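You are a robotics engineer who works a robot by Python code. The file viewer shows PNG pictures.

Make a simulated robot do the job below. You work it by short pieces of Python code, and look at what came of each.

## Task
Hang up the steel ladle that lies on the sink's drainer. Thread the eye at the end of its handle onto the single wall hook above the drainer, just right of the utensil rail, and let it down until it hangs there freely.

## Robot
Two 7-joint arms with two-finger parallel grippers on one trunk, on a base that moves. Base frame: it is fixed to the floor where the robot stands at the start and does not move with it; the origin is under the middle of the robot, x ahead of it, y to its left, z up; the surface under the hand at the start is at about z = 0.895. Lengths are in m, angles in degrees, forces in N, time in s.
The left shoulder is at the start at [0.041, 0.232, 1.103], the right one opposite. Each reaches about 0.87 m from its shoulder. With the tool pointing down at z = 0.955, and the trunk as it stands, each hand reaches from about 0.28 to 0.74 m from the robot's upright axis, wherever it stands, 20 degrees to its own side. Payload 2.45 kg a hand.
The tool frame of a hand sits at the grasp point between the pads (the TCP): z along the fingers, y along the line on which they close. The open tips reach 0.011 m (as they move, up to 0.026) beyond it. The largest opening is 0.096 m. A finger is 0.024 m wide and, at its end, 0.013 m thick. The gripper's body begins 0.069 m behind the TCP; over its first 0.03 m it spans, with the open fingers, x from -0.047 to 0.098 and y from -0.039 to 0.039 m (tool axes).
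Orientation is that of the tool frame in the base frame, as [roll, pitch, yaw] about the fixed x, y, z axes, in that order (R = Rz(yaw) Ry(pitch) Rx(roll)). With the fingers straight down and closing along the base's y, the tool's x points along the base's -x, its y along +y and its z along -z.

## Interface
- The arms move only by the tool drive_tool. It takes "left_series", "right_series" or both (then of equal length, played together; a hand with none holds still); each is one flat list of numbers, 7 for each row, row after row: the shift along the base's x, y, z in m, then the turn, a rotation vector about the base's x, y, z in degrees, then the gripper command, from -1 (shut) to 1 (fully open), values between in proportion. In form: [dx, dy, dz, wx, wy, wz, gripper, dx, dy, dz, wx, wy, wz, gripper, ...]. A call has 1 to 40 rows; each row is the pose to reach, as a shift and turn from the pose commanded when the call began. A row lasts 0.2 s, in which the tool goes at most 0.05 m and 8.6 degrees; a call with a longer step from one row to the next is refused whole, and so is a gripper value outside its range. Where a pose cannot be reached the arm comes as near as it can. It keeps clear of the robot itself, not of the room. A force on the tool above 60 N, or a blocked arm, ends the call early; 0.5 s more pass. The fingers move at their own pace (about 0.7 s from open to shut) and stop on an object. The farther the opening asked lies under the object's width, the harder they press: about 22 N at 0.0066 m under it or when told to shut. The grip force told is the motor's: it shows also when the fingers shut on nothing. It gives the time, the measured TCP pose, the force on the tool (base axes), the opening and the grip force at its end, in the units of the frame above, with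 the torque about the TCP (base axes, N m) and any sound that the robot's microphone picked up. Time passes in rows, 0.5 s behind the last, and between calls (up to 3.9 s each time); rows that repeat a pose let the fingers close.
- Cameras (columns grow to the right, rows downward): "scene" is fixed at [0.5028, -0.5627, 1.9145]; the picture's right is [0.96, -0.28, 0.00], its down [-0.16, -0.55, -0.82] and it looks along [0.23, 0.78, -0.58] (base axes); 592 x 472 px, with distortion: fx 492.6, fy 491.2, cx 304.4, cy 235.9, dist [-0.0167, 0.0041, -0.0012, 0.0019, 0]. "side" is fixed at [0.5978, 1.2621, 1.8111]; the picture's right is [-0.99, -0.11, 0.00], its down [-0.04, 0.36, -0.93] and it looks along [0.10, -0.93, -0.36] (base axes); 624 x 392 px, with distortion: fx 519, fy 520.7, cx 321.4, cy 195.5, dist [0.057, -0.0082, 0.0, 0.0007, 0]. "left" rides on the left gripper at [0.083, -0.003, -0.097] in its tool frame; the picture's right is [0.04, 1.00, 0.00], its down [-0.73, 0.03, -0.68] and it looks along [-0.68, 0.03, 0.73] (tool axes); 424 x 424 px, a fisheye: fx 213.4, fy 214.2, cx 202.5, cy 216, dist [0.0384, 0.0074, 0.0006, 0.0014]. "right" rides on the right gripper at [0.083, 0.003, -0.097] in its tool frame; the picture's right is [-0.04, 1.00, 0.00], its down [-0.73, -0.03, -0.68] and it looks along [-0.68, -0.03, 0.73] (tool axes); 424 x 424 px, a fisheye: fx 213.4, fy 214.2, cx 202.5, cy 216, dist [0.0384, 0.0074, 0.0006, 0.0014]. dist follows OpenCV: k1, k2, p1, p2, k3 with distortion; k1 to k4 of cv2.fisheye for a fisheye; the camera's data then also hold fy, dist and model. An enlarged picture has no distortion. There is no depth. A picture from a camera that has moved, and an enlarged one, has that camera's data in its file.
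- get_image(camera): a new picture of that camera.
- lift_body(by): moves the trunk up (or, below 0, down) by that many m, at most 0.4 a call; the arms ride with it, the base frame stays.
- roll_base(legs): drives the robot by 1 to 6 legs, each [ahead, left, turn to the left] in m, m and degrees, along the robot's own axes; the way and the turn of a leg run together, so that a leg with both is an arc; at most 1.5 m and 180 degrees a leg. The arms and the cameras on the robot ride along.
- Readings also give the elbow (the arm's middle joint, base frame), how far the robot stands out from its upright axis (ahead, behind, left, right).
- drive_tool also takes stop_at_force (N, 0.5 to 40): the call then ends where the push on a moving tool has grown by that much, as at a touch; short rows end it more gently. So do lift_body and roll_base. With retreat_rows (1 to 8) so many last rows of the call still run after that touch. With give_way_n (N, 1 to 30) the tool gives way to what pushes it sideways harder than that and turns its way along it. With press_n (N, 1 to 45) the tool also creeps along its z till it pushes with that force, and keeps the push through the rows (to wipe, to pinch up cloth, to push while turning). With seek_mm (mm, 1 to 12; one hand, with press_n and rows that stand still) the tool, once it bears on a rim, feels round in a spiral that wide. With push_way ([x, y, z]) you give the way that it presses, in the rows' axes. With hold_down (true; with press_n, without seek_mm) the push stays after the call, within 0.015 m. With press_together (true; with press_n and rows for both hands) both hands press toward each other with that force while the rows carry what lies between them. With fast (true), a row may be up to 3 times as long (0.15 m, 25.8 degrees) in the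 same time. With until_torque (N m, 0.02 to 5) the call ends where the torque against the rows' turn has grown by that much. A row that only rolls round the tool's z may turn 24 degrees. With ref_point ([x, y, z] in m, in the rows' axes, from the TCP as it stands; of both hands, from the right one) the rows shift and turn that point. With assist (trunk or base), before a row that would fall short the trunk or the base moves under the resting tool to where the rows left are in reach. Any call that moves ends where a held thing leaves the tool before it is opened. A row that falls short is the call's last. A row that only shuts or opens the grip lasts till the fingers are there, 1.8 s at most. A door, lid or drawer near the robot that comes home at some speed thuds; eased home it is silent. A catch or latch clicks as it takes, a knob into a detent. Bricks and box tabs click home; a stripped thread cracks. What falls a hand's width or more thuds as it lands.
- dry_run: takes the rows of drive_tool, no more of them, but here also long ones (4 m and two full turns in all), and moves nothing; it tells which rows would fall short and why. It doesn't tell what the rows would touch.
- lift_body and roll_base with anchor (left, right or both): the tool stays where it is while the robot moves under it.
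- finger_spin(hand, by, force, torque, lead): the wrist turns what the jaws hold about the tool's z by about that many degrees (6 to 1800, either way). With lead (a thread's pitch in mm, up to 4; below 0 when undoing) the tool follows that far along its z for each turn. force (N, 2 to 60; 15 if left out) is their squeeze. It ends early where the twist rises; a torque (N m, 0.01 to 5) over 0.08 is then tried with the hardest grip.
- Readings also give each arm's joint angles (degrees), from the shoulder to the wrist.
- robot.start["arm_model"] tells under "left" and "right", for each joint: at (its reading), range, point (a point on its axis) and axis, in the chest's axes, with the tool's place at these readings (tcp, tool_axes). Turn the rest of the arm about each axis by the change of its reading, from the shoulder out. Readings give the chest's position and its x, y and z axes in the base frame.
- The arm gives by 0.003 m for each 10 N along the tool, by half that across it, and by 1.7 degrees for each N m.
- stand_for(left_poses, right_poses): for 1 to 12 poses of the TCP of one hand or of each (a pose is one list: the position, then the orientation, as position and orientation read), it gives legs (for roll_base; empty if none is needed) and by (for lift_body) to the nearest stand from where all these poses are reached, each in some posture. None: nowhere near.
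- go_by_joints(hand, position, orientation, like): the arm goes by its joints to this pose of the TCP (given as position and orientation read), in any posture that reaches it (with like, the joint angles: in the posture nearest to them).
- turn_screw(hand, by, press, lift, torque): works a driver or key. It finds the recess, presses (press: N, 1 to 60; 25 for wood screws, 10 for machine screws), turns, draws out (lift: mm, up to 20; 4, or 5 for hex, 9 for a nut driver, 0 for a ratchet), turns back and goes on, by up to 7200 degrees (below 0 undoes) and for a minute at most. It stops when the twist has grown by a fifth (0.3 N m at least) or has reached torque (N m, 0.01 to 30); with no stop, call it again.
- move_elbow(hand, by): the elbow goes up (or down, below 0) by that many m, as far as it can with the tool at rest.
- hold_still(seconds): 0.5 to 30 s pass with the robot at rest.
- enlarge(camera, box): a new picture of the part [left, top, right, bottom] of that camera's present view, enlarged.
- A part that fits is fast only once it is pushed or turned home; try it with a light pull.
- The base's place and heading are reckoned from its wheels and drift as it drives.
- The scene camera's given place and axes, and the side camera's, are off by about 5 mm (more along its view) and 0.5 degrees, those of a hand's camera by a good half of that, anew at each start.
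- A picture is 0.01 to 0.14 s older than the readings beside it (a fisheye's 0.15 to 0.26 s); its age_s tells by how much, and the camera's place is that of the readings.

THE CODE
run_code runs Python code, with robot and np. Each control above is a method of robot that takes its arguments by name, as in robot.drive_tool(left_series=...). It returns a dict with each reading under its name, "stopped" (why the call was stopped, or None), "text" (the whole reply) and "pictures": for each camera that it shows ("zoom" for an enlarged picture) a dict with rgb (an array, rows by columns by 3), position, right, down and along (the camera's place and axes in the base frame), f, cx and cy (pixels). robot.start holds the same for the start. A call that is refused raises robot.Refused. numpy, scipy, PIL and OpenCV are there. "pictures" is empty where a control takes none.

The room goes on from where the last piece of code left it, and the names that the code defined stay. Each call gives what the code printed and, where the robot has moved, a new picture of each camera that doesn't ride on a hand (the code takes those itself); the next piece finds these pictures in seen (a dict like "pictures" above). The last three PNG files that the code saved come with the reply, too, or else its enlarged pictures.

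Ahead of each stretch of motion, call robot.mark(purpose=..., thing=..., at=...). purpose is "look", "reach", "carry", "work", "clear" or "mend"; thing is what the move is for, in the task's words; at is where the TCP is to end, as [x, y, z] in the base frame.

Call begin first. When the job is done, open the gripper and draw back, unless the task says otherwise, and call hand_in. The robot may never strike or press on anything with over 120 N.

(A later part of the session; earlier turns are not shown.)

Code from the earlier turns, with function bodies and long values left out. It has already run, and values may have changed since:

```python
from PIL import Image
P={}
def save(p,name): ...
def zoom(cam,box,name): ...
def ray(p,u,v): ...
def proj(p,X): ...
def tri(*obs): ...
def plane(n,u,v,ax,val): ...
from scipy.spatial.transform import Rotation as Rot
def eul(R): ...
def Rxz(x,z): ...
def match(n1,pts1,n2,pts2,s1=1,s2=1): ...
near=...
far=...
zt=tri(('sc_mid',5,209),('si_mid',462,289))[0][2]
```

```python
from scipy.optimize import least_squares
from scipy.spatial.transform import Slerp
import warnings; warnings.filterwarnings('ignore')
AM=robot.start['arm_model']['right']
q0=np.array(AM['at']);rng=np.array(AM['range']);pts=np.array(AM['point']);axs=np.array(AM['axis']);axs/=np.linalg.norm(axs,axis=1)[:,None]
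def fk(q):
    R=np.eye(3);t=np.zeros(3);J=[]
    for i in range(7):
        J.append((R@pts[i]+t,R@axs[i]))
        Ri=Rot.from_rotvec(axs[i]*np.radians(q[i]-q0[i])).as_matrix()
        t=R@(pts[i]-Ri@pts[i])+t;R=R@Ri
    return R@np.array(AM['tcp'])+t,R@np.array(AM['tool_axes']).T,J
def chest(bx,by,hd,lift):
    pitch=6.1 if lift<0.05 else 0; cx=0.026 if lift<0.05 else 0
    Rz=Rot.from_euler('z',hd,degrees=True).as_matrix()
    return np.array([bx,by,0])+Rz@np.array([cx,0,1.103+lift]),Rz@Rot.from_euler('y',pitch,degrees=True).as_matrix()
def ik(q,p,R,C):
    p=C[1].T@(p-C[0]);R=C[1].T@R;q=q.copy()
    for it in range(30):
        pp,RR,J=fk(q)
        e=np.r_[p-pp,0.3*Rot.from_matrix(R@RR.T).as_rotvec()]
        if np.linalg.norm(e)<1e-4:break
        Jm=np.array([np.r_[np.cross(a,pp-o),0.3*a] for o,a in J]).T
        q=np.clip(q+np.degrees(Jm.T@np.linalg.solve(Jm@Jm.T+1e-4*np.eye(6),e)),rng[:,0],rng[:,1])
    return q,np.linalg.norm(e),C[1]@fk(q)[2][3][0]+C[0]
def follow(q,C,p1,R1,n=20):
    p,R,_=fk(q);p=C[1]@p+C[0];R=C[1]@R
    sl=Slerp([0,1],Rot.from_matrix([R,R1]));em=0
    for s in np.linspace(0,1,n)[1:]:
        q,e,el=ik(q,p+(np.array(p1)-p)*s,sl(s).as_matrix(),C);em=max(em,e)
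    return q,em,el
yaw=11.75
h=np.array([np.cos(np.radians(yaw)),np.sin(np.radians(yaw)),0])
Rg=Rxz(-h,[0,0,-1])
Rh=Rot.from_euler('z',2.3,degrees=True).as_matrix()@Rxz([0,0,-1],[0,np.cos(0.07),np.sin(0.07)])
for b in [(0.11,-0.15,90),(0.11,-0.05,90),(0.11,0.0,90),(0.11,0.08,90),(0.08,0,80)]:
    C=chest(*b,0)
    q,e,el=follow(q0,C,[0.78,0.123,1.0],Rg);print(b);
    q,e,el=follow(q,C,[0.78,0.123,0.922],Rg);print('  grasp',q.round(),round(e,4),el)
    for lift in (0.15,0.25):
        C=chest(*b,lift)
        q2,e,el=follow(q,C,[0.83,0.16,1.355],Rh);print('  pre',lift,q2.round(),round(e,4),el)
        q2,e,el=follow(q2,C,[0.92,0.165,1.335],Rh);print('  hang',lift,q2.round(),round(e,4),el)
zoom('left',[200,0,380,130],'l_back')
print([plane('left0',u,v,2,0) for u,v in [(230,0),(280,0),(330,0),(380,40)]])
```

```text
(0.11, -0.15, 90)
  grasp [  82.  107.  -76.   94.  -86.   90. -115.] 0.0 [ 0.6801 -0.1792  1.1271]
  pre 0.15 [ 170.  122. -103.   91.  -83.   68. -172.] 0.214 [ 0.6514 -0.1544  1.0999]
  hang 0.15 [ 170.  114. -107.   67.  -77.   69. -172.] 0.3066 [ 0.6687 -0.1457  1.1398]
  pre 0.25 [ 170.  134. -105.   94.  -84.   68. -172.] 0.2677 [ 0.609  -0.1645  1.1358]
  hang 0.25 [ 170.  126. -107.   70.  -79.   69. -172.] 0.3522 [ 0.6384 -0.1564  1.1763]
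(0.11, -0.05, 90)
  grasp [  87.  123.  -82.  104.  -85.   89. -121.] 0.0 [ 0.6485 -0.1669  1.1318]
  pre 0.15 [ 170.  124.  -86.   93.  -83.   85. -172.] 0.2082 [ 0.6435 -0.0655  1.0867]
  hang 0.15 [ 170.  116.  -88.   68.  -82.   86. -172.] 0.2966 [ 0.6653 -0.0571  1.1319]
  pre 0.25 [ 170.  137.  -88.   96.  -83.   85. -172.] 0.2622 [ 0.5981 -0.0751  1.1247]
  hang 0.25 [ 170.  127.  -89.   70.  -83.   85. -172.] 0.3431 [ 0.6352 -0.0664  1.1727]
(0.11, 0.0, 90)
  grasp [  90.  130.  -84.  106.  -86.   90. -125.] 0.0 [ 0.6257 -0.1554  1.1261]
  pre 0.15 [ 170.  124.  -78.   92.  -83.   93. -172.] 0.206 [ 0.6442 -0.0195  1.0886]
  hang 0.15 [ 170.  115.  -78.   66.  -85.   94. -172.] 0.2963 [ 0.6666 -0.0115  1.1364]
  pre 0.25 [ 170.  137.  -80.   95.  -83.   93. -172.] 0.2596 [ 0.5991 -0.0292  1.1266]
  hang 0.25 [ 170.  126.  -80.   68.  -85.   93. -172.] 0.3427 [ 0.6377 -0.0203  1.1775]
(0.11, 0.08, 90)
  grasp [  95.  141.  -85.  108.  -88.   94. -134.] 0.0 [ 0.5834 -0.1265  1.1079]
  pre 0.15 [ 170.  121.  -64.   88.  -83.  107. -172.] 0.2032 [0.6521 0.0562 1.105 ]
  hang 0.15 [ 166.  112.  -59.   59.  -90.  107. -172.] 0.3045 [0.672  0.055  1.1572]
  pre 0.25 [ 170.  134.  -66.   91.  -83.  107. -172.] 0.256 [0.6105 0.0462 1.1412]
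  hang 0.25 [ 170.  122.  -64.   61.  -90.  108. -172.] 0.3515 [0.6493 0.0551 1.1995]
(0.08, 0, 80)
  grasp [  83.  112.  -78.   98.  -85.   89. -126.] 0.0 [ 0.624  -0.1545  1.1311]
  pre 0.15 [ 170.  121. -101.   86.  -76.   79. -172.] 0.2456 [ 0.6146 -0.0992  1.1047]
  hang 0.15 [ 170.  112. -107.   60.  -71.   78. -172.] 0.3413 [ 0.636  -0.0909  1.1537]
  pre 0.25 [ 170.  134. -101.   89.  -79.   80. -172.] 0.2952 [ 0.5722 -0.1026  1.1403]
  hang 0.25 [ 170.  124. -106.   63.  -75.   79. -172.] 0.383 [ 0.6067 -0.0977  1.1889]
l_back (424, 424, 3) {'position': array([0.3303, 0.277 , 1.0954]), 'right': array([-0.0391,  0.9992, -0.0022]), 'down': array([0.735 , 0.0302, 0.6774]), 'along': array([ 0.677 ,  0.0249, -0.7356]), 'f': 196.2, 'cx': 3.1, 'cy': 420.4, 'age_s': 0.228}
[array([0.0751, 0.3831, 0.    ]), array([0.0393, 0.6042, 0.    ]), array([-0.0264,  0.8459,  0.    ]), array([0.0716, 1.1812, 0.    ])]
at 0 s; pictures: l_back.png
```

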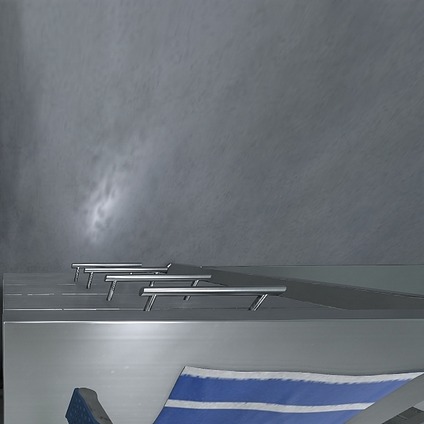

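```python
def swivel(q,C):
    _,_,J=fk(q);S=C[1]@J[1][0];E=C[1]@J[3][0];W=C[1]@J[5][0]
    a=(W-S)/np.linalg.norm(W-S);d=np.array([0,0,-1.]);d-=a*(d@a);d/=np.linalg.norm(d);o=np.cross(d,a)
    return np.degrees(np.arctan2((E-S)@o,(E-S)@d))
def iks(q,p,R,C,sw):
    pc=C[1].T@(np.array(p)-C[0]);Rc=C[1].T@R
    def f(q):
        pp,RR,_=fk(q)
        return np.r_[pc-pp,0.3*Rot.from_matrix(Rc@RR.T).as_rotvec(),0.1*np.radians((swivel(q,C)-sw+180)%360-180)]
    s=least_squares(f,q,max_nfev=40);return s.x,np.linalg.norm(s.fun)
print('start swivel',swivel(q0,chest(0,0,0,0)))
for b in [(0.11,-0.2,90),(0.11,-0.1,90),(0.11,0.0,90)]:
    print(b)
    C=chest(*b,0);q=np.array([82,107,-76,94,-86,90,-115.])
    for sw in (120,105,90,75,60):
        qq,e=iks(q,[0.78,0.123,0.922],Rg,C,sw);print('  grasp',sw,qq.round(),round(e,3))
    for lift in (0.1,0.25):
      C=chest(*b,lift)
      for p in ([0.84,0.165,1.355],[0.92,0.165,1.335]):
        qq=np.array([100,100,-90,80,-20,70,-180.])
        for sw in (120,90,60,30,0):
            qq,e=iks(qq,p,Rh,C,sw);print('  hang',lift,p[0],sw,qq.round(),round(e,3))
```

```text
start swivel 75.13622867426425
(0.11, -0.2, 90)
  grasp 120 [  19.  112.  -36.   87.  -66.   71. -118.] 0.0
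  grasp 105 [  39.  105.  -43.   87.  -77.   81. -115.] 0.0
  grasp 90 [  81.   99.  -74.   87.  -88.   92. -113.] 0.0
  grasp 75 [ 142.  101. -122.   87.  -99.  103. -114.] 0.0
  grasp 60 [ 173.  107. -141.   87. -110.  113. -117.] 0.0
  hang 0.1 0.84 120 [  33.  127.  -55.   81.   47.   42. -287.] 0.0
  hang 0.1 0.84 90 [  63.  116.  -56.   81.    1.   34. -257.] 0.0
  hang 0.1 0.84 60 [ 109.  108.  -76.   81.  -46.   42. -226.] 0.0
  hang 0.1 0.84 30 [ 170.  109. -111.   81.  -77.   59. -214.] 0.0
  hang 0.1 0.84 0 [ 212.  118. -125.   81.  -99.   79. -213.] 0.0
  hang 0.1 0.92 120 [  24.  115.  -49.   55.   39.   54. -278.] 0.0
  hang 0.1 0.92 90 [  52.  106.  -48.   55.    2.   49. -261.] 0.0
  hang 0.1 0.92 60 [ 107.   99.  -75.   55.  -35.   53. -243.] 0.0
  hang 0.1 0.92 30 [ 183.  102. -123.   55.  -67.   64. -233.] 0.0
  hang 0.1 0.92 0 [ 221.  111. -133.   55.  -94.   79. -230.] 0.0
  hang 0.25 0.84 120 [  47.  117.  -75.   86.   54.   43. -308.] 0.0
  hang 0.25 0.84 90 [  92.  115.  -93.   86.    8.   32. -278.] 0.0
  hang 0.25 0.84 60 [ 135.  119. -109.   86.  -43.   38. -243.] 0.0
  hang 0.25 0.84 30 [ 169.  127. -115.   86.  -74.   56. -228.] 0.0
  hang 0.25 0.84 0 [ 196.  135. -113.   86.  -97.   77. -226.] 0.0
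  hang 0.25 0.92 120 [  44.  106.  -74.   60.   43.   54. -295.] 0.0
  hang 0.25 0.92 90 [ 100.  105. -102.   60.    6.   48. -277.] 0.0
  hang 0.25 0.92 60 [ 145.  110. -118.   60.  -32.   51. -258.] 0.0
  hang 0.25 0.92 30 [ 176.  117. -120.   60.  -65.   63. -246.] 0.0
  hang 0.25 0.92 0 [ 201.  124. -115.   60.  -92.   78. -242.] 0.0
(0.11, -0.1, 90)
  grasp 120 [  45.  122.  -63.   99.  -68.   69. -122.] 0.0
  grasp 105 [  66.  117.  -71.   99.  -78.   80. -118.] 0.0
  grasp 90 [  90.  115.  -83.   99.  -87.   92. -117.] 0.0
  grasp 75 [ 117.  115.  -97.   99.  -97.  104. -117.] 0.0
  grasp 60 [ 142.  117. -109.   99. -107.  115. -120.] 0.0
  hang 0.1 0.84 120 [  45.  136.  -68.   86.   45.   51. -285.] 0.0
  hang 0.1 0.84 90 [  71.  129.  -65.   86.    5.   42. -258.] 0.0
  hang 0.1 0.84 60 [ 103.  121.  -69.   86.  -38.   48. -230.] 0.0
  hang 0.1 0.84 30 [ 144.  116.  -83.   86.  -68.   64. -214.] 0.0
  hang 0.1 0.84 0 [ 190.  116. -101.   86.  -90.   85. -210.] 0.0
  hang 0.1 0.92 120 [  41.  123.  -68.   62.   39.   61. -279.] 0.0
  hang 0.1 0.92 90 [  68.  117.  -65.   62.    4.   55. -261.] 0.0
  hang 0.1 0.92 60 [ 101.  111.  -69.   62.  -31.   59. -243.] 0.0
  hang 0.1 0.92 30 [ 144.  108.  -84.   62.  -62.   70. -231.] 0.0
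  hang 0.1 0.92 0 [ 193.  109. -104.   62.  -88.   86. -227.] 0.0
  hang 0.25 0.84 120 [  58.  128.  -88.   91.   47.   50. -304.] 0.0
  hang 0.25 0.84 90 [  91.  128.  -92.   91.    6.   40. -276.] 0.0
  hang 0.25 0.84 60 [ 124.  130.  -96.   91.  -37.   46. -245.] 0.0
  hang 0.25 0.84 30 [ 155.  132.  -97.   91.  -67.   64. -229.] 0.0
  hang 0.25 0.84 0 [ 185.  135.  -97.   91.  -89.   85. -224.] 0.0
  hang 0.25 0.92 120 [  61.  116.  -91.   66.   40.   61. -295.] 0.0
  hang 0.25 0.92 90 [  96.  117.  -97.   66.    5.   54. -276.] 0.0
  hang 0.25 0.92 60 [ 128.  120. -100.   66.  -31.   58. -256.] 0.0
  hang 0.25 0.92 30 [ 158.  122. -100.   66.  -62.   70. -244.] 0.0
  hang 0.25 0.92 0 [ 186.  125.  -98.   66.  -88.   86. -239.] 0.0
(0.11, 0.0, 90)
  grasp 120 [  58.  134.  -78.  106.  -69.   68. -130.] 0.0
  grasp 105 [  75.  131.  -81.  106.  -79.   80. -127.] 0.0
  grasp 90 [  92.  130.  -85.  106.  -87.   92. -125.] 0.0
  grasp 75 [ 111.  129.  -89.  106.  -96.  104. -125.] 0.0
  grasp 60 [ 129.  130.  -94.  106. -105.  117. -128.] 0.0
  hang 0.1 0.84 120 [  51.  145.  -78.   86.   42.   62. -282.] 0.0
  hang 0.1 0.84 90 [  75.  139.  -70.   86.    8.   53. -260.] 0.0
  hang 0.1 0.84 60 [ 100.  132.  -65.   86.  -29.   57. -234.] 0.0
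  hang 0.1 0.84 30 [ 129.  123.  -66.   86.  -58.   71. -217.] 0.0
  hang 0.1 0.84 0 [ 167.  116.  -76.   86.  -81.   91. -210.] 0.0
  hang 0.1 0.92 120 [  50.  130.  -79.   61.   38.   71. -277.] 0.0
  hang 0.1 0.92 90 [  73.  127.  -71.   61.    6.   65. -261.] 0.0
  hang 0.1 0.92 60 [  98.  121.  -65.   61.  -26.   68. -244.] 0.0
  hang 0.1 0.92 30 [ 126.  114.  -64.   61.  -56.   78. -232.] 0.0
  hang 0.1 0.92 0 [ 163.  109.  -73.   61.  -82.   93. -226.] 0.0
  hang 0.25 0.84 120 [  64.  138.  -96.   91.   40.   60. -299.] 0.0
  hang 0.25 0.84 90 [  91.  140.  -92.   91.    5.   51. -274.] 0.0
  hang 0.25 0.84 60 [ 118.  139.  -87.   91.  -31.   57. -248.] 0.0
  hang 0.25 0.84 30 [ 145.  138.  -84.   91.  -59.   72. -231.] 0.0
  hang 0.25 0.84 0 [ 173.  135.  -81.   91.  -81.   93. -224.] 0.0
  hang 0.25 0.92 120 [  68.  125. -100.   65.   36.   70. -292.] 0.0
  hang 0.25 0.92 90 [  94.  127.  -95.   65.    4.   64. -275.] 0.0
  hang 0.25 0.92 60 [ 120.  128.  -90.   65.  -28.   67. -257.] 0.0
  hang 0.25 0.92 30 [ 146.  127.  -85.   65.  -57.   79. -244.] 0.0
  hang 0.25 0.92 0 [ 172.  125.  -80.   65.  -83.   95. -239.] 0.0
at 0 s; pictures: none, as the robot has not moved
```

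```python
def show(r,keys=('stopped','time','right_position','right_orientation','right_force','right_torque','right_opening','right_gripper_force','right_joint angles','right_elbow','robot x, y, heading','chest position')):
    for k in keys: print(k,r.get(k))
robot.mark(purpose='reach',thing='steel ladle',at=[0.78,0.123,0.922])
r=robot.roll_base(legs=[[0,0,90],[-0.11,-0.11,0]])
print(r['text']); last=r
```

```text
time: 5.7
left_position: [-0.1568, 0.3126, 0.9972]
left_orientation: [-179.9, -0.1, -92.2]
left_force: [-0.1, -0.6, -0.8]
left_torque: [0.02, 0.04, -0.04]
left_opening: 0.0959
left_gripper_force: 0.1
left_joint angles: [81.2, 58.2, -52.7, 119.7, 95.6, -115.2, 60.2]
left_elbow: [-0.3969, 0.1475, 1.0715]
right_position: [0.2217, 0.3748, 0.9983]
right_orientation: [-179.9, -0.1, -92.2]
right_force: [0.3, 0.0, 0.6]
right_torque: [0.01, 0.01, 0.0]
right_opening: 0.096
right_gripper_force: 0.1
right_joint angles: [93.8, 28.0, -69.7, 98.8, -88.9, 109.4, -109.3]
right_elbow: [0.4862, 0.2324, 1.1013]
trunk travel left (down, up): [-0.272, 0.295]
robot x, y, heading: [0.1065, -0.1105, 87.9]
stands out: [0.539, 0.31, 0.591, 0.441]
chest position: [0.1062, -0.0854, 1.103]
chest axes: [[0.0374, 0.9936, -0.1065], [-0.9993, 0.0376, -0.0005], [0.0035, 0.1064, 0.9943]]
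at 6 s; pictures: scene, side
```

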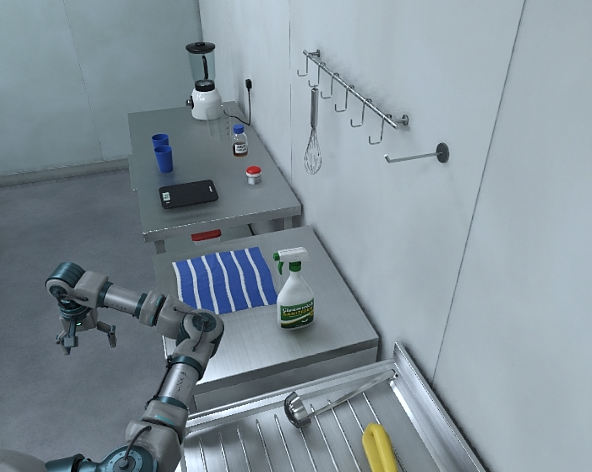

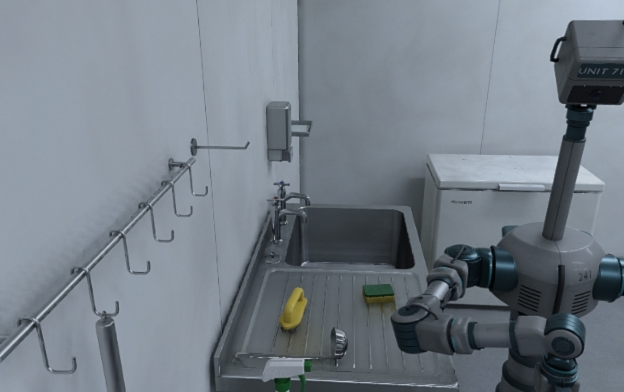

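```python
def pose(r): return np.array(r['right_position']),Rot.from_euler('xyz',r['right_orientation'],degrees=True).as_matrix()
cp,cR=pose(last)
def trap(n,a=0.15):
    t=(np.arange(n)+0.5)/n; v=np.minimum(1,np.minimum(t/a,(1-t)/a)); s=np.cumsum(v); return s/s[-1]
def gv(op): return op/0.096*2-1
def ss(x): x=np.clip(x,0,1); return x*x*(3-2*x)
def bez(ctrl,s):
    c=np.array(ctrl,float)
    while len(c)>1: c=c[:-1]*(1-s)+c[1:]*s
    return c[0]
Rg=Rxz(h,[0,0,-1])
pre=np.array([0.785,0.123,0.965])
ctrl=[cp,[0.45,0.40,1.04],[0.77,0.20,1.10],pre]
tot=-(last['right_orientation'][2]+360-yaw)
rows=[]
for s in trap(36):
    rows.append(np.r_[bez(ctrl,s)-cp,0,0,tot*s,gv(0.096+(0.042-0.096)*ss((s-0.4)/0.3))])
rows=np.array(rows)
print(tot,np.abs(np.diff(rows[:,5])).max(),np.linalg.norm(np.diff(rows[:,:3],axis=0),axis=1).max())
print(robot.dry_run(right_series=rows.ravel().tolist())['text'])
Rh=Rot.from_euler('z',2.3,degrees=True).as_matrix()@Rxz([0,0,1],[0,np.cos(0.07),-np.sin(0.07)])
ext=[list(x) for x in rows[2::3]]
ext.append(list(np.r_[np.array([0.785,0.123,0.92])-cp,0,0,tot,-1]))
for p in ([0.84,0.165,1.355],[0.92,0.165,1.335]):
    rv=Rot.from_matrix(Rh@cR.T).as_rotvec(degrees=True)
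    ext.append(list(np.r_[np.array(p)-cp,rv,-1]))
try: print(robot.dry_run(right_series=np.array(ext).ravel().tolist())['text'])
except Exception as e: print(e)
```

```text
-256.05 8.359552599758189 0.025653575221645998
every row is in reach
every row is in reach
at 6 s; pictures: scene, side
```

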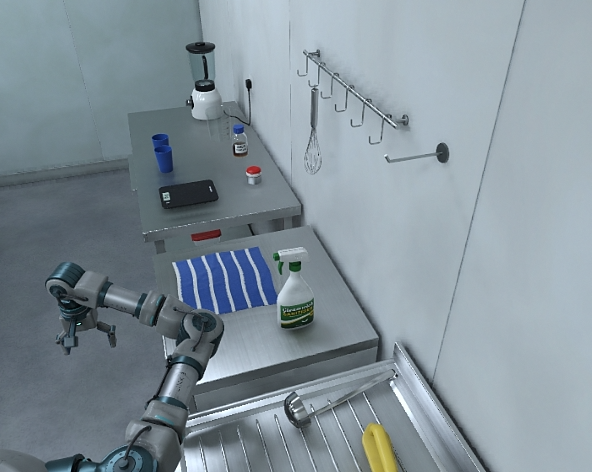

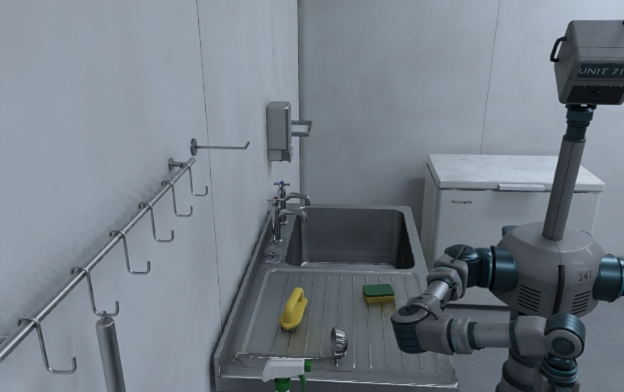

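```python
print([proj(P['scene0'],cp+cR@np.array([0,s*0.054,0.011])) for s in (1,-1)])
robot.mark(purpose='reach',thing='steel ladle',at=[0.785,0.123,0.922])
r=robot.drive_tool(right_series=rows.ravel().tolist()); show(r); last=r
cp=pre.copy(); cR=Rot.from_euler('z',tot,degrees=True).as_matrix()@cR
def hand(name):
    p=robot.get_image(camera='right')['pictures']['right'];P[name]=p
    Image.fromarray(p['rgb']).resize((848,848),Image.LANCZOS).save(name+'.png')
def zoomat(cam,X,half,name):
    u,v=proj(P[cam+'0'],X); H,W=P[cam+'0']['rgb'].shape[:2]; hv=half*H/W
    return zoom(cam,[int(max(0,u-half)),int(max(0,v-hv)),int(min(W,u+half)),int(min(H,v+hv))],name)
hand('h1')
zoomat('scene',[0.79,0.123,0.93],50,'sc1');zoomat('side',[0.79,0.123,0.93],52,'si1');
```

```text
[array([ 65.477 , 354.8268]), array([111.3712, 346.8725])]
stopped None
time 13.9
right_position [0.7855, 0.1214, 0.9667]
right_orientation [179.9, 0.0, 12.0]
right_force [0.0, 0.3, 0.0]
right_torque [0.01, 0.01, 0.01]
right_opening 0.0413
right_gripper_force 0.0
right_joint angles [107.7, 107.8, -85.3, 94.9, -92.4, 106.0, 62.5]
right_elbow [0.6745, -0.1668, 1.0868]
robot x, y, heading [0.1043, -0.112, 87.7]
chest position [0.1088, -0.0876, 1.1027]
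sc1 (476, 592, 3) {'position': array([ 0.5028, -0.5628,  1.9145]), 'right': array([ 0.9601, -0.2797,  0.    ]), 'down': array([-0.1612, -0.5534, -0.8172]), 'along': array([ 0.2285,  0.7846, -0.5764]), 'f': 2901.1, 'cx': 92.5, 'cy': -698.7, 'age_s': 0.112}
si1 (388, 624, 3) {'position': array([0.5978, 1.2621, 1.8111]), 'right': array([-0.9939, -0.1106,  0.    ]), 'down': array([-0.0398,  0.3573, -0.9331]), 'along': array([ 0.1032, -0.9274, -0.3595]), 'f': 3106.3, 'cx': 457.4, 'cy': -710.4, 'age_s': 0.128}
at 14 s; pictures: scene, side, h1.png, sc1.png, si1.png
```

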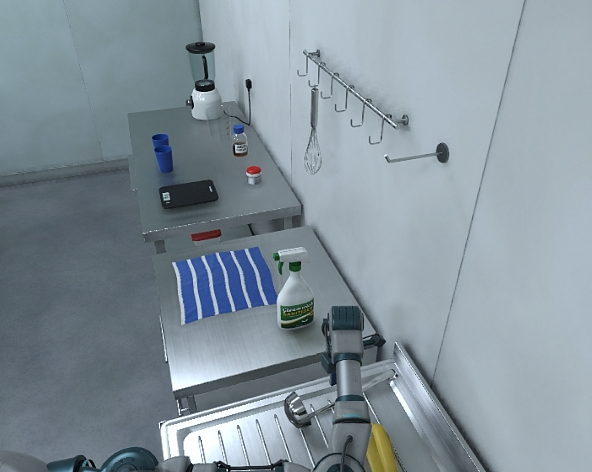

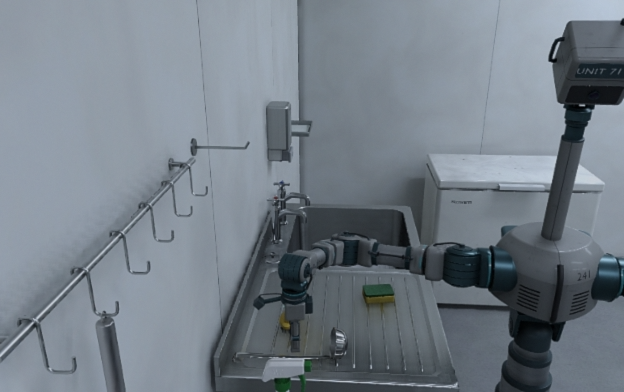

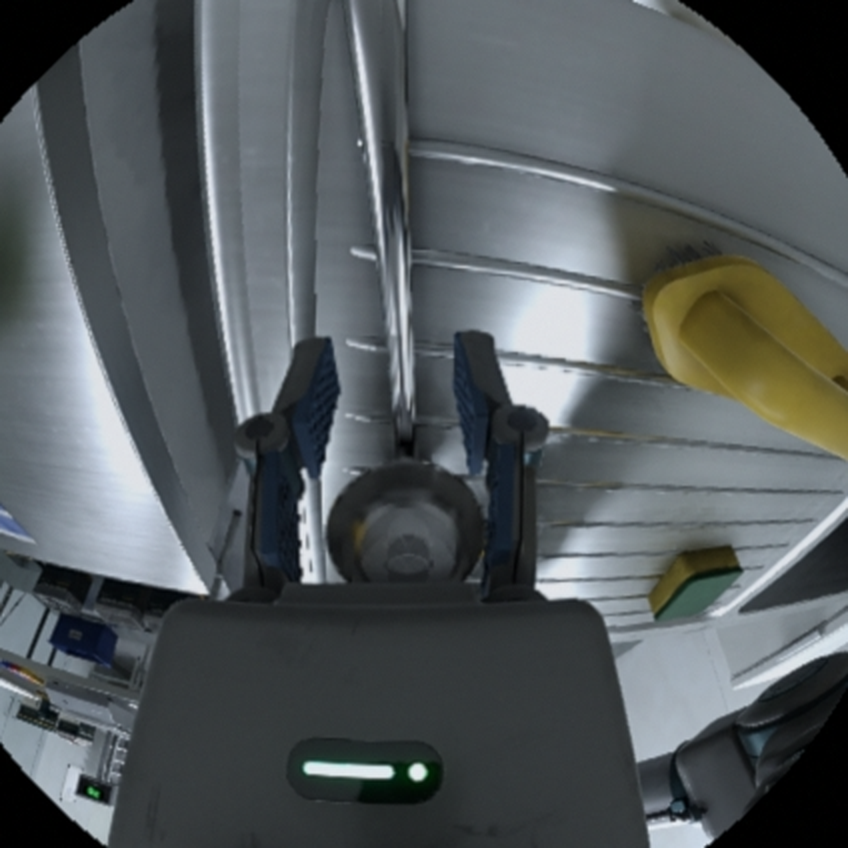

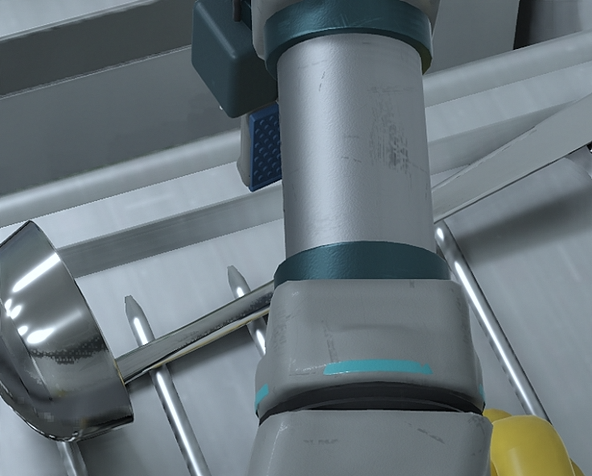

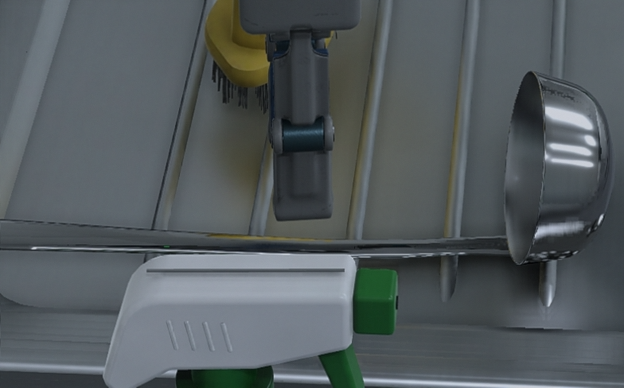

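```python
p,R=pose(last)
T=lambda X:R.T@(np.array(X)-p)
W=lambda x:p+R@np.array(x)
op=last['right_opening']
print('finger corner scene pred',proj(P['sc1'],W([-0.012,-op/2,0.025])),'obs 251,191')
print('finger corner side pred',proj(P['si1'],W([-0.012,-op/2-0.008,0.025])),proj(P['si1'],W([0.012,-op/2-0.008,0.025])),'obs 331,217  276,220')
print(tri(('sc1',245,184),('si1',331,217)),W([-0.012,-op/2-0.008,0.025]))
print('hand cam finger tips',[2*proj(P['h1'],W([x,s*op/2,0.025])) for s in (-1,1) for x in (0.012,-0.012)])
for (u,v,z) in [(347,0,0.918),(406,0,0.918),(365,150,0.912),(409,150,0.912),(379,255,0.9065),(411,255,0.9065),(388,347,0.901),(414,347,0.901),(394,420,0.899),(416,420,0.899)]:
    X=plane('h1',u/2,v/2,2,z);print('handle',X,T(X))
for (u,v) in [(350,250),(347,343),(345,416),(420,257),(500,268),(430,349)]:
    X=plane('h1',u/2,v/2,2,0.895);print('rib',X,T(X))
zoom('right',[140,110,260,230],'h1z');
```

```text
finger corner scene pred [240.2993 201.0665] obs 251,191
finger corner side pred [353.5011 214.074 ] [298.8667 217.5055] obs 331,217  276,220
(array([0.7761, 0.1481, 0.9398]), [array([-1.6,  0.1, -0.4]), array([ 1.6, -0.1,  0.4])]) [0.7678 0.1469 0.9417]
hand cam finger tips [array([340.1842, 343.1812]), array([348.9307, 400.0804]), array([465.7583, 338.6936]), array([462.6839, 396.423 ])]
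handle [0.8975 0.1569 0.918 ] [ 0.1169 -0.0115  0.0487]
handle [0.8998 0.1402 0.918 ] [0.1157 0.0052 0.0487]
handle [0.851  0.1454 0.912 ] [ 0.0691 -0.01    0.0547]
handle [0.8532 0.1313 0.912 ] [0.0683 0.0043 0.0547]
handle [0.8125 0.1355 0.9065] [ 0.0293 -0.0083  0.0602]
handle [0.8144 0.1237 0.9065] [0.0287 0.0037 0.0602]
handle [0.7692 0.1258 0.901 ] [-0.015  -0.0078  0.0657]
handle [0.7711 0.1145 0.901 ] [-0.0155  0.0036  0.0657]
handle [0.7258 0.1165 0.899 ] [-0.0594 -0.0077  0.0677]
handle [0.7276 0.1054 0.899 ] [-0.0599  0.0035  0.0677]
rib [0.8089 0.1474 0.895 ] [ 0.0282 -0.0207  0.0717]
rib [0.7648 0.1443 0.895 ] [-0.0155 -0.0268  0.0717]
rib [0.7208 0.1416 0.895 ] [-0.059  -0.0334  0.0716]
rib [0.8103 0.1191 0.895 ] [0.0237 0.0073 0.0717]
rib [0.8121 0.0857 0.895 ] [0.0186 0.0404 0.0718]
rib [0.7677 0.1063 0.895 ] [-0.0205  0.0109  0.0717]
h1z (424, 424, 3) {'position': array([0.8677, 0.1354, 1.0629]), 'right': array([ 0.1682, -0.9858,  0.0023]), 'down': array([-0.7243, -0.122 ,  0.6786]), 'along': array([-0.6686, -0.1158, -0.7346]), 'f': 681.9, 'cx': 221.1, 'cy': 375.9, 'age_s': 0.221}
at 14 s; pictures: h1z.png
```

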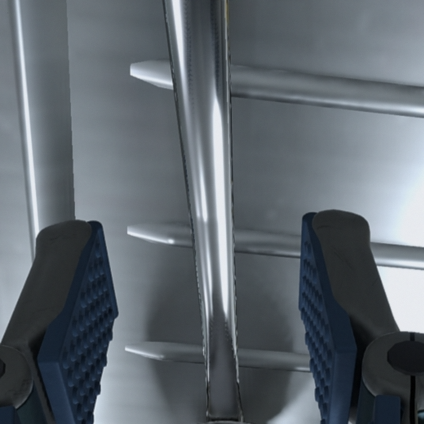

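```python
print([proj(P['h1z'],W([0.012,s*op/2,0.025])) for s in (-1,1)])
for th in (0.008,0.013):
    f=lambda d:np.r_[proj(P['sc1'],W([-0.012,-op/2,0.025])+d)-[251,191],proj(P['si1'],W([0,-op/2-th,0.025])+d)-[303.5,219.5]]
    s=least_squares(f,np.zeros(3));print(th,s.x,s.fun)
for n,uv in [('rib1',[(130,70),(750/2,201/2)]),('rib2',[(127,231),(385/2,308/2)]),('rib3',[(125,350),(5,209)])]:
    print(n,plane('h1z',*uv[0],2,0.895),plane('sc_mid',*uv[1],2,0.8937))
```

```text
[array([115.484 , 231.7121]), array([320.154 , 224.3513])]
0.008 [ 0.0076  0.0039 -0.0003] [ 3.8934 -1.4253  4.2941  1.2684]
0.013 [0.0075 0.0022 0.0021] [ 5.1399 -1.8797  5.6639  1.6749]
rib1 [0.8085 0.1468 0.895 ] [0.8131 0.1462 0.8937]
rib2 [0.765  0.1442 0.895 ] [0.7683 0.1442 0.8937]
rib3 [0.721  0.1415 0.895 ] [0.7231 0.1421 0.8937]
at 14 s; pictures: none, as the robot has not moved
```

```python
robot.mark(purpose='reach',thing='steel ladle',at=[0.785,0.122,0.92])
dz=list(-np.linspace(0.005,0.040,8))+list(-np.arange(0.0412,0.0525,0.0012))
rows=[[0,0,z,0,0,0,gv(0.032)] for z in dz]
r=robot.drive_tool(right_series=np.ravel(rows).tolist(),stop_at_force=2.5); print(r['text']); last=r
hand('h2')
zoomat('side',[0.79,0.123,0.92],52,'si2');zoom('right',[140,120,260,240],'h2z');
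```

```text
time: 17.4
left_position: [-0.1565, 0.3122, 0.9977]
left_orientation: [180.0, -0.2, -92.0]
left_force: [-0.2, 0.1, -0.5]
left_torque: [-0.01, -0.01, -0.01]
left_opening: 0.0959
left_gripper_force: 0.1
left_joint angles: [81.4, 58.2, -52.8, 119.3, 95.6, -115.2, 59.9]
left_elbow: [-0.3943, 0.1484, 1.0705]
right_position: [0.7845, 0.1206, 0.9204]
right_orientation: [179.9, 0.1, 12.0]
right_force: [0.0, 0.3, 0.2]
right_torque: [0.01, 0.02, 0.01]
right_opening: 0.0321
right_gripper_force: 0.1
right_joint angles: [106.6, 109.4, -91.9, 96.3, -92.7, 98.5, 62.7]
right_elbow: [0.669, -0.1751, 1.0839]
right joints allow a turn about the tool's z of: [110.0, -230.0]
trunk travel left (down, up): [-0.271, 0.295]
robot x, y, heading: [0.1043, -0.112, 87.7]
stands out: [0.465, 0.31, 0.588, 0.777]
chest position: [0.1087, -0.0876, 1.1025]
chest axes: [[0.0371, 0.9937, -0.1055], [-0.9993, 0.0375, 0.0015], [0.0054, 0.1054, 0.9944]]
stopped in row 15 (right hand): the force on the tool changed by as much as was asked; the commanded pose now lies on the row's line, as far along as the tool got
si2 (388, 624, 3) {'position': array([0.5978, 1.2621, 1.8111]), 'right': array([-0.9939, -0.1106,  0.    ]), 'down': array([-0.0398,  0.3573, -0.9331]), 'along': array([ 0.1032, -0.9274, -0.3595]), 'f': 3127.8, 'cx': 458.4, 'cy': -737.5, 'age_s': 0.112}
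h2z (424, 424, 3) {'position': array([0.8668, 0.1347, 1.0184]), 'right': array([ 0.1664, -0.9861,  0.0018]), 'down': array([-0.7233, -0.1209,  0.6798]), 'along': array([-0.6702, -0.1144, -0.7334]), 'f': 691.6, 'cx': 221.1, 'cy': 341.2, 'age_s': 0.205}
at 17 s; pictures: scene, side, h2.png, si2.png, h2z.png
```

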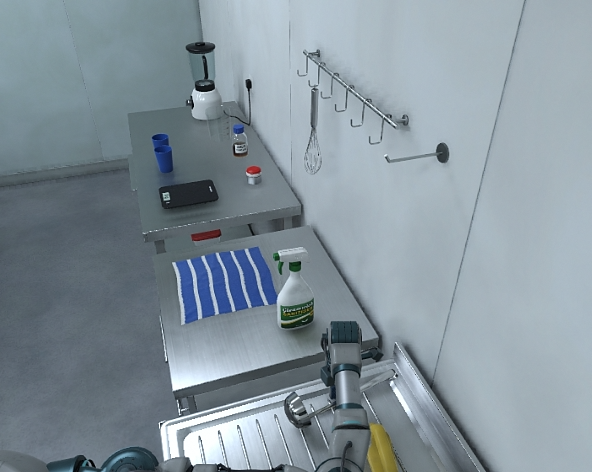

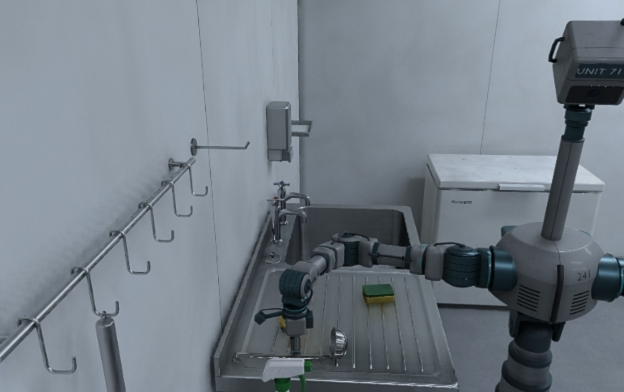

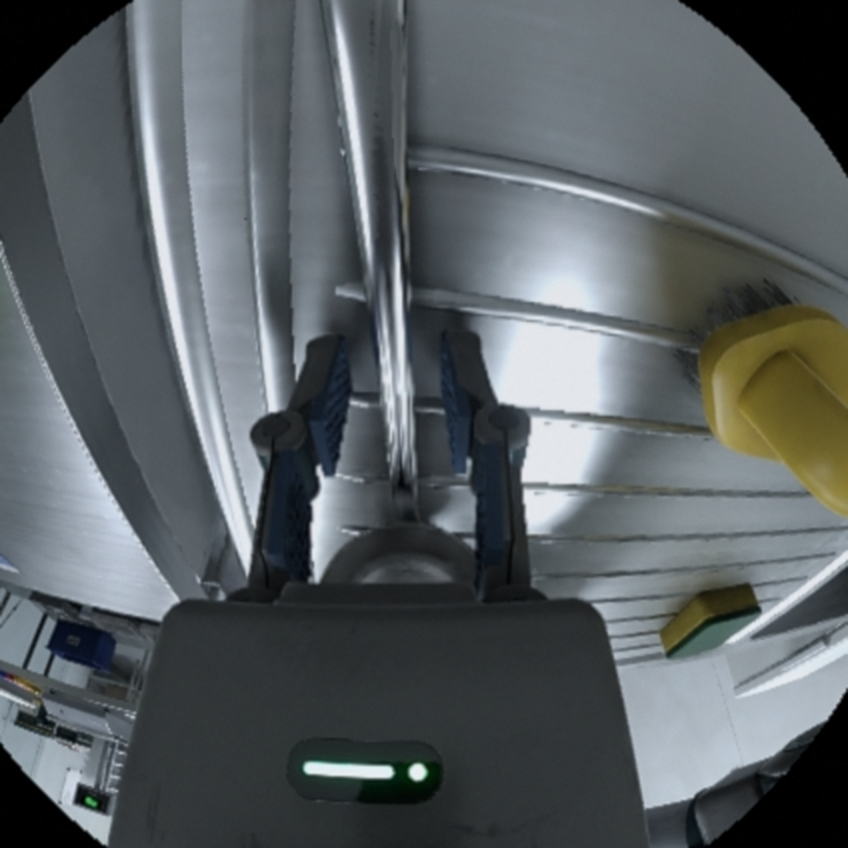

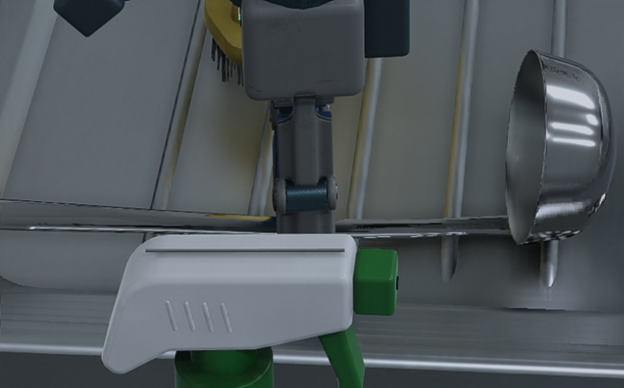

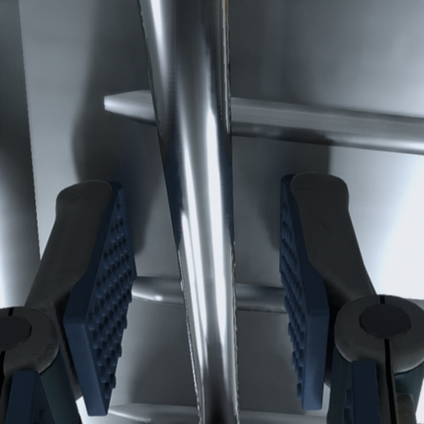

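```python
r=robot.drive_tool(right_series=np.ravel([[0,0,0.0007,0,0,0,-1]]*3).tolist()); show(r); last=r; rgrasp=r
hand('h3')
zoom('side',[225,300,365,390],'si3');zoom('right',[140,120,260,240],'h3z');
```

```text
stopped None
time 18.4
right_position [0.7849, 0.1212, 0.921]
right_orientation [179.9, 0.1, 12.0]
right_force [-0.4, 1.2, 0.1]
right_torque [0.0, 0.02, -0.03]
right_opening 0.0129
right_gripper_force 21.9
right_joint angles [106.6, 109.3, -91.9, 96.1, -92.7, 98.5, 62.5]
right_elbow [0.669, -0.1751, 1.0839]
robot x, y, heading [0.1043, -0.112, 87.7]
chest position [0.1087, -0.0875, 1.1026]
si3 (388, 624, 3) {'position': array([0.5978, 1.2621, 1.8111]), 'right': array([-0.9939, -0.1106,  0.    ]), 'down': array([-0.0398,  0.3573, -0.9331]), 'along': array([ 0.1032, -0.9274, -0.3595]), 'f': 2276.1, 'cx': 427.1, 'cy': -455.2, 'age_s': 0.111}
h3z (424, 424, 3) {'position': array([0.8668, 0.1366, 1.0183]), 'right': array([ 0.1694, -0.9856,  0.0031]), 'down': array([-0.7216, -0.1219,  0.6815]), 'along': array([-0.6712, -0.1177, -0.7319]), 'f': 691.6, 'cx': 221.1, 'cy': 341.2, 'age_s': 0.204}
at 18 s; pictures: scene, side, h3.png, si3.png, h3z.png
```

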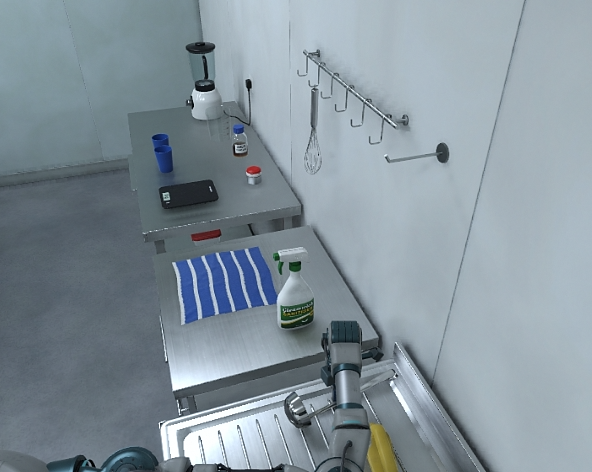

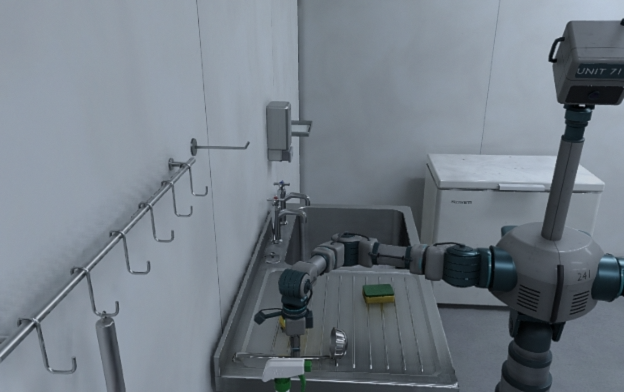

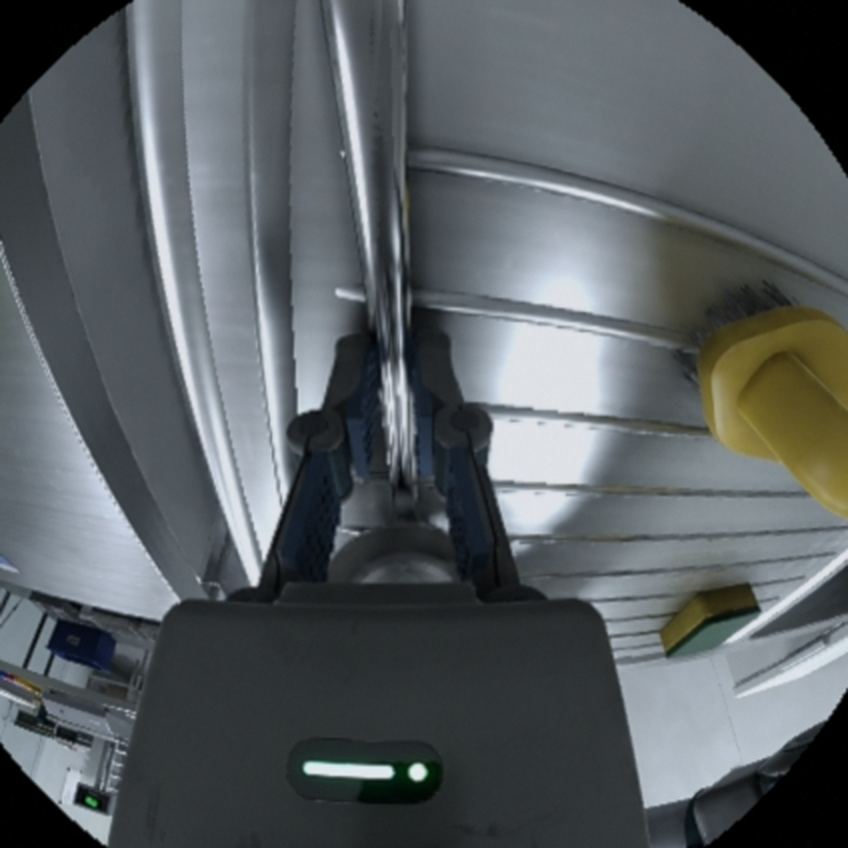

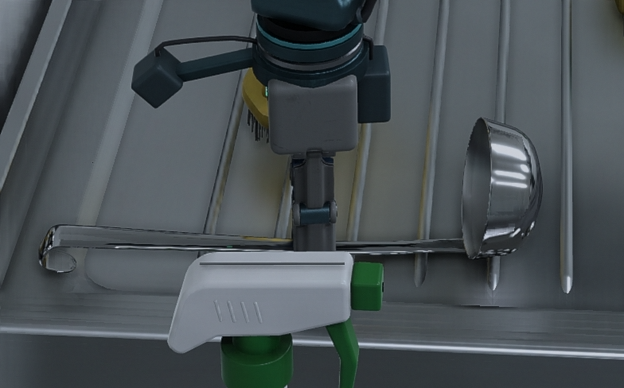

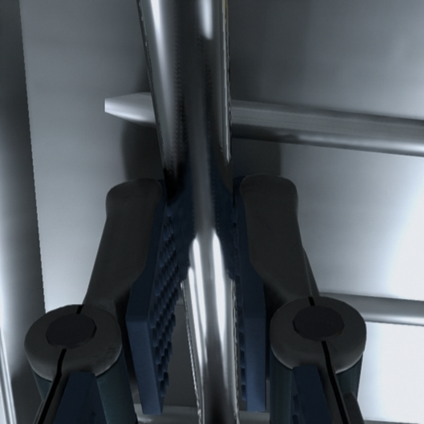

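```python
robot.mark(purpose='carry',thing='steel ladle',at=[0.91,0.16,1.335])
rows=[[0,0,0.08*s,0,0,0,-1] for s in trap(7,0.4)]
r=robot.drive_tool(right_series=np.ravel(rows).tolist()); show(r); last=r; rlift=r
hand('h4')
zoomat('side',[0.81,0.123,1.0],72,'si4');zoomat('scene',[0.81,0.123,1.0],75,'sc4');
```

```text
stopped None
time 20.7
right_position [0.7865, 0.1194, 1.0018]
right_orientation [179.9, 0.0, 12.0]
right_force [0.3, -0.5, -1.3]
right_torque [0.0, -0.08, 0.02]
right_opening 0.0129
right_gripper_force 21.8
right_joint angles [98.0, 106.7, -73.3, 93.3, -89.6, 108.7, 62.4]
right_elbow [0.6722, -0.1644, 1.1082]
robot x, y, heading [0.1043, -0.112, 87.7]
chest position [0.109, -0.0875, 1.1032]
si4 (388, 624, 3) {'position': array([0.5978, 1.2621, 1.8111]), 'right': array([-0.9939, -0.1106,  0.    ]), 'down': array([-0.0398,  0.3573, -0.9331]), 'along': array([ 0.1032, -0.9274, -0.3595]), 'f': 2256.0, 'cx': 452.1, 'cy': -363.9, 'age_s': 0.103}
sc4 (476, 592, 3) {'position': array([ 0.5028, -0.5628,  1.9145]), 'right': array([ 0.9601, -0.2797,  0.    ]), 'down': array([-0.1612, -0.5534, -0.8172]), 'along': array([ 0.2285,  0.7846, -0.5764]), 'f': 1936.1, 'cx': 120.7, 'cy': -304.2, 'age_s': 0.086}
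at 21 s; pictures: scene, side, h4.png, si4.png, sc4.png
```

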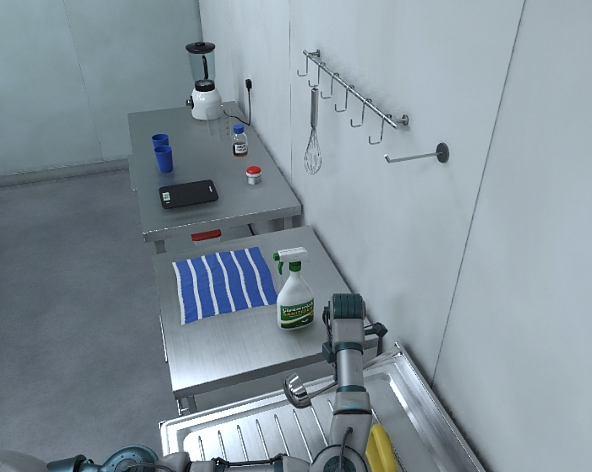

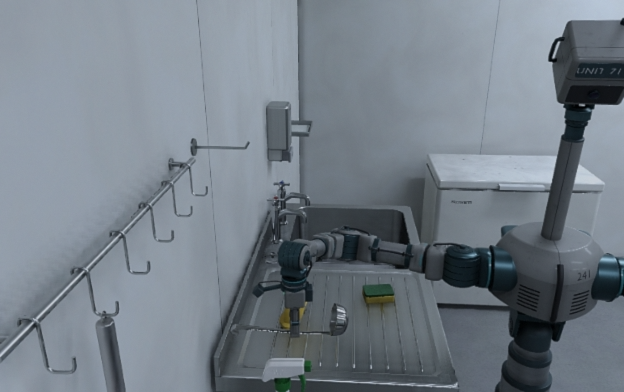

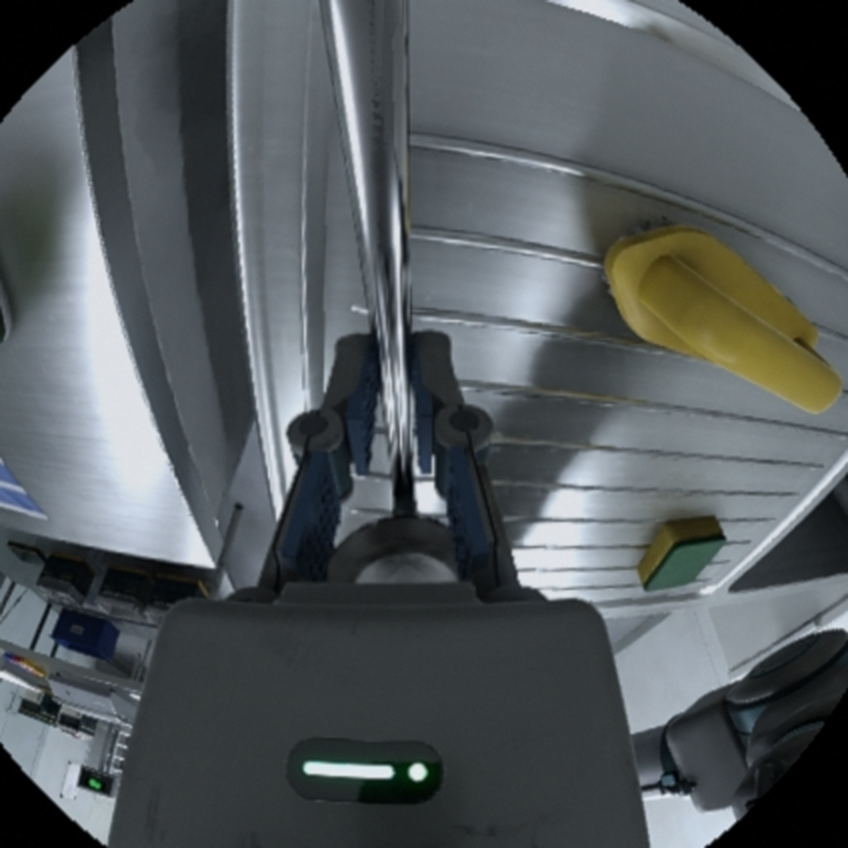

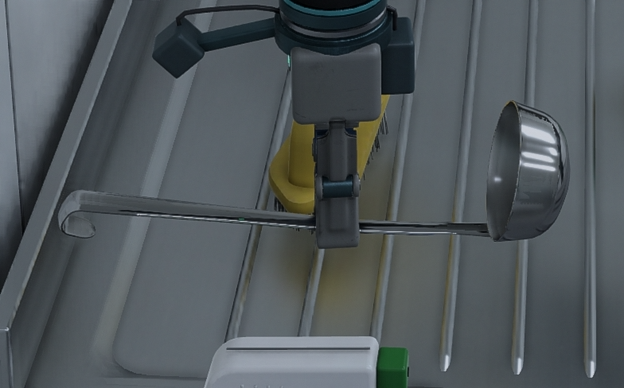

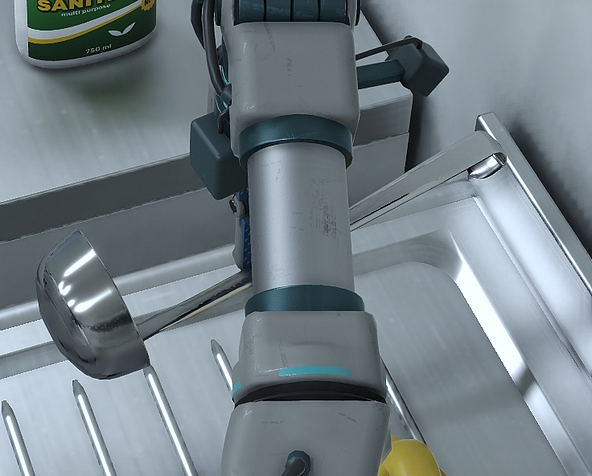

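```python
cp,cR=pose(last)
Rh=Rot.from_euler('z',2.3,degrees=True).as_matrix()@Rxz([0,0,1],[0,np.cos(0.025),-np.sin(0.025)])
tgt=np.array([0.825,0.182,1.353])
rv=Rot.from_matrix(Rh@cR.T).as_rotvec(degrees=True);print(rv,np.linalg.norm(rv))
ctrl=[cp,cp+[-0.005,0,0.12],[0.78,0.175,1.33],tgt]
rows=np.array([np.r_[bez(ctrl,s)-cp,rv*s,-1] for s in trap(24,0.25)])
for rw in rows[1::3].tolist()+[rows[-1].tolist()]:
    rw=np.array(rw);Rr=Rot.from_rotvec(rw[3:6],degrees=True).as_matrix()@cR;pp=cp+rw[:3]
    print('eye',pp+Rr@[0.17,0,0],'bowl',pp+Rr@[-0.13,0,-0.015],'wrist',pp+Rr@[0,0,-0.207])
ext=rows.tolist()+[list(np.r_[tgt+[0.09,0.004,-0.02]-cp,rv,-1])]
print(robot.dry_run(right_series=np.ravel(ext).tolist())['text'])
```

```text
[ 74.9243 -58.1146  62.7506] 113.70394243591073
eye [0.9517 0.1581 1.0126] bowl [0.6594 0.0896 1.0205] wrist [0.7823 0.1148 1.2155]
eye [0.944  0.1756 1.0726] bowl [0.6617 0.0778 1.0415] wrist [0.7627 0.0892 1.2498]
eye [0.9244 0.2013 1.1805] bowl [0.6735 0.0698 1.0807] wrist [0.7396 0.0502 1.3021]
eye [0.8983 0.2195 1.2921] bowl [0.6956 0.0757 1.1233] wrist [0.7312 0.0169 1.3447]
eye [0.8702 0.2259 1.3924] bowl [0.7269 0.094  1.1638] wrist [ 0.7406 -0.0076  1.3718]
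eye [0.8451 0.2185 1.4706] bowl [0.7656 0.1212 1.1978] wrist [ 0.7685 -0.0218  1.3803]
eye [0.8293 0.1998 1.5132] bowl [0.8049 0.1494 1.2181] wrist [ 0.8084 -0.0257  1.3701]
eye [0.825  0.1872 1.5226] bowl [0.8244 0.1629 1.2232] wrist [ 0.8317 -0.0249  1.3591]
eye [0.8248 0.1862 1.5229] bowl [0.8257 0.1638 1.2234] wrist [ 0.8333 -0.0248  1.3582]
every row is in reach
at 21 s; pictures: scene, side
```

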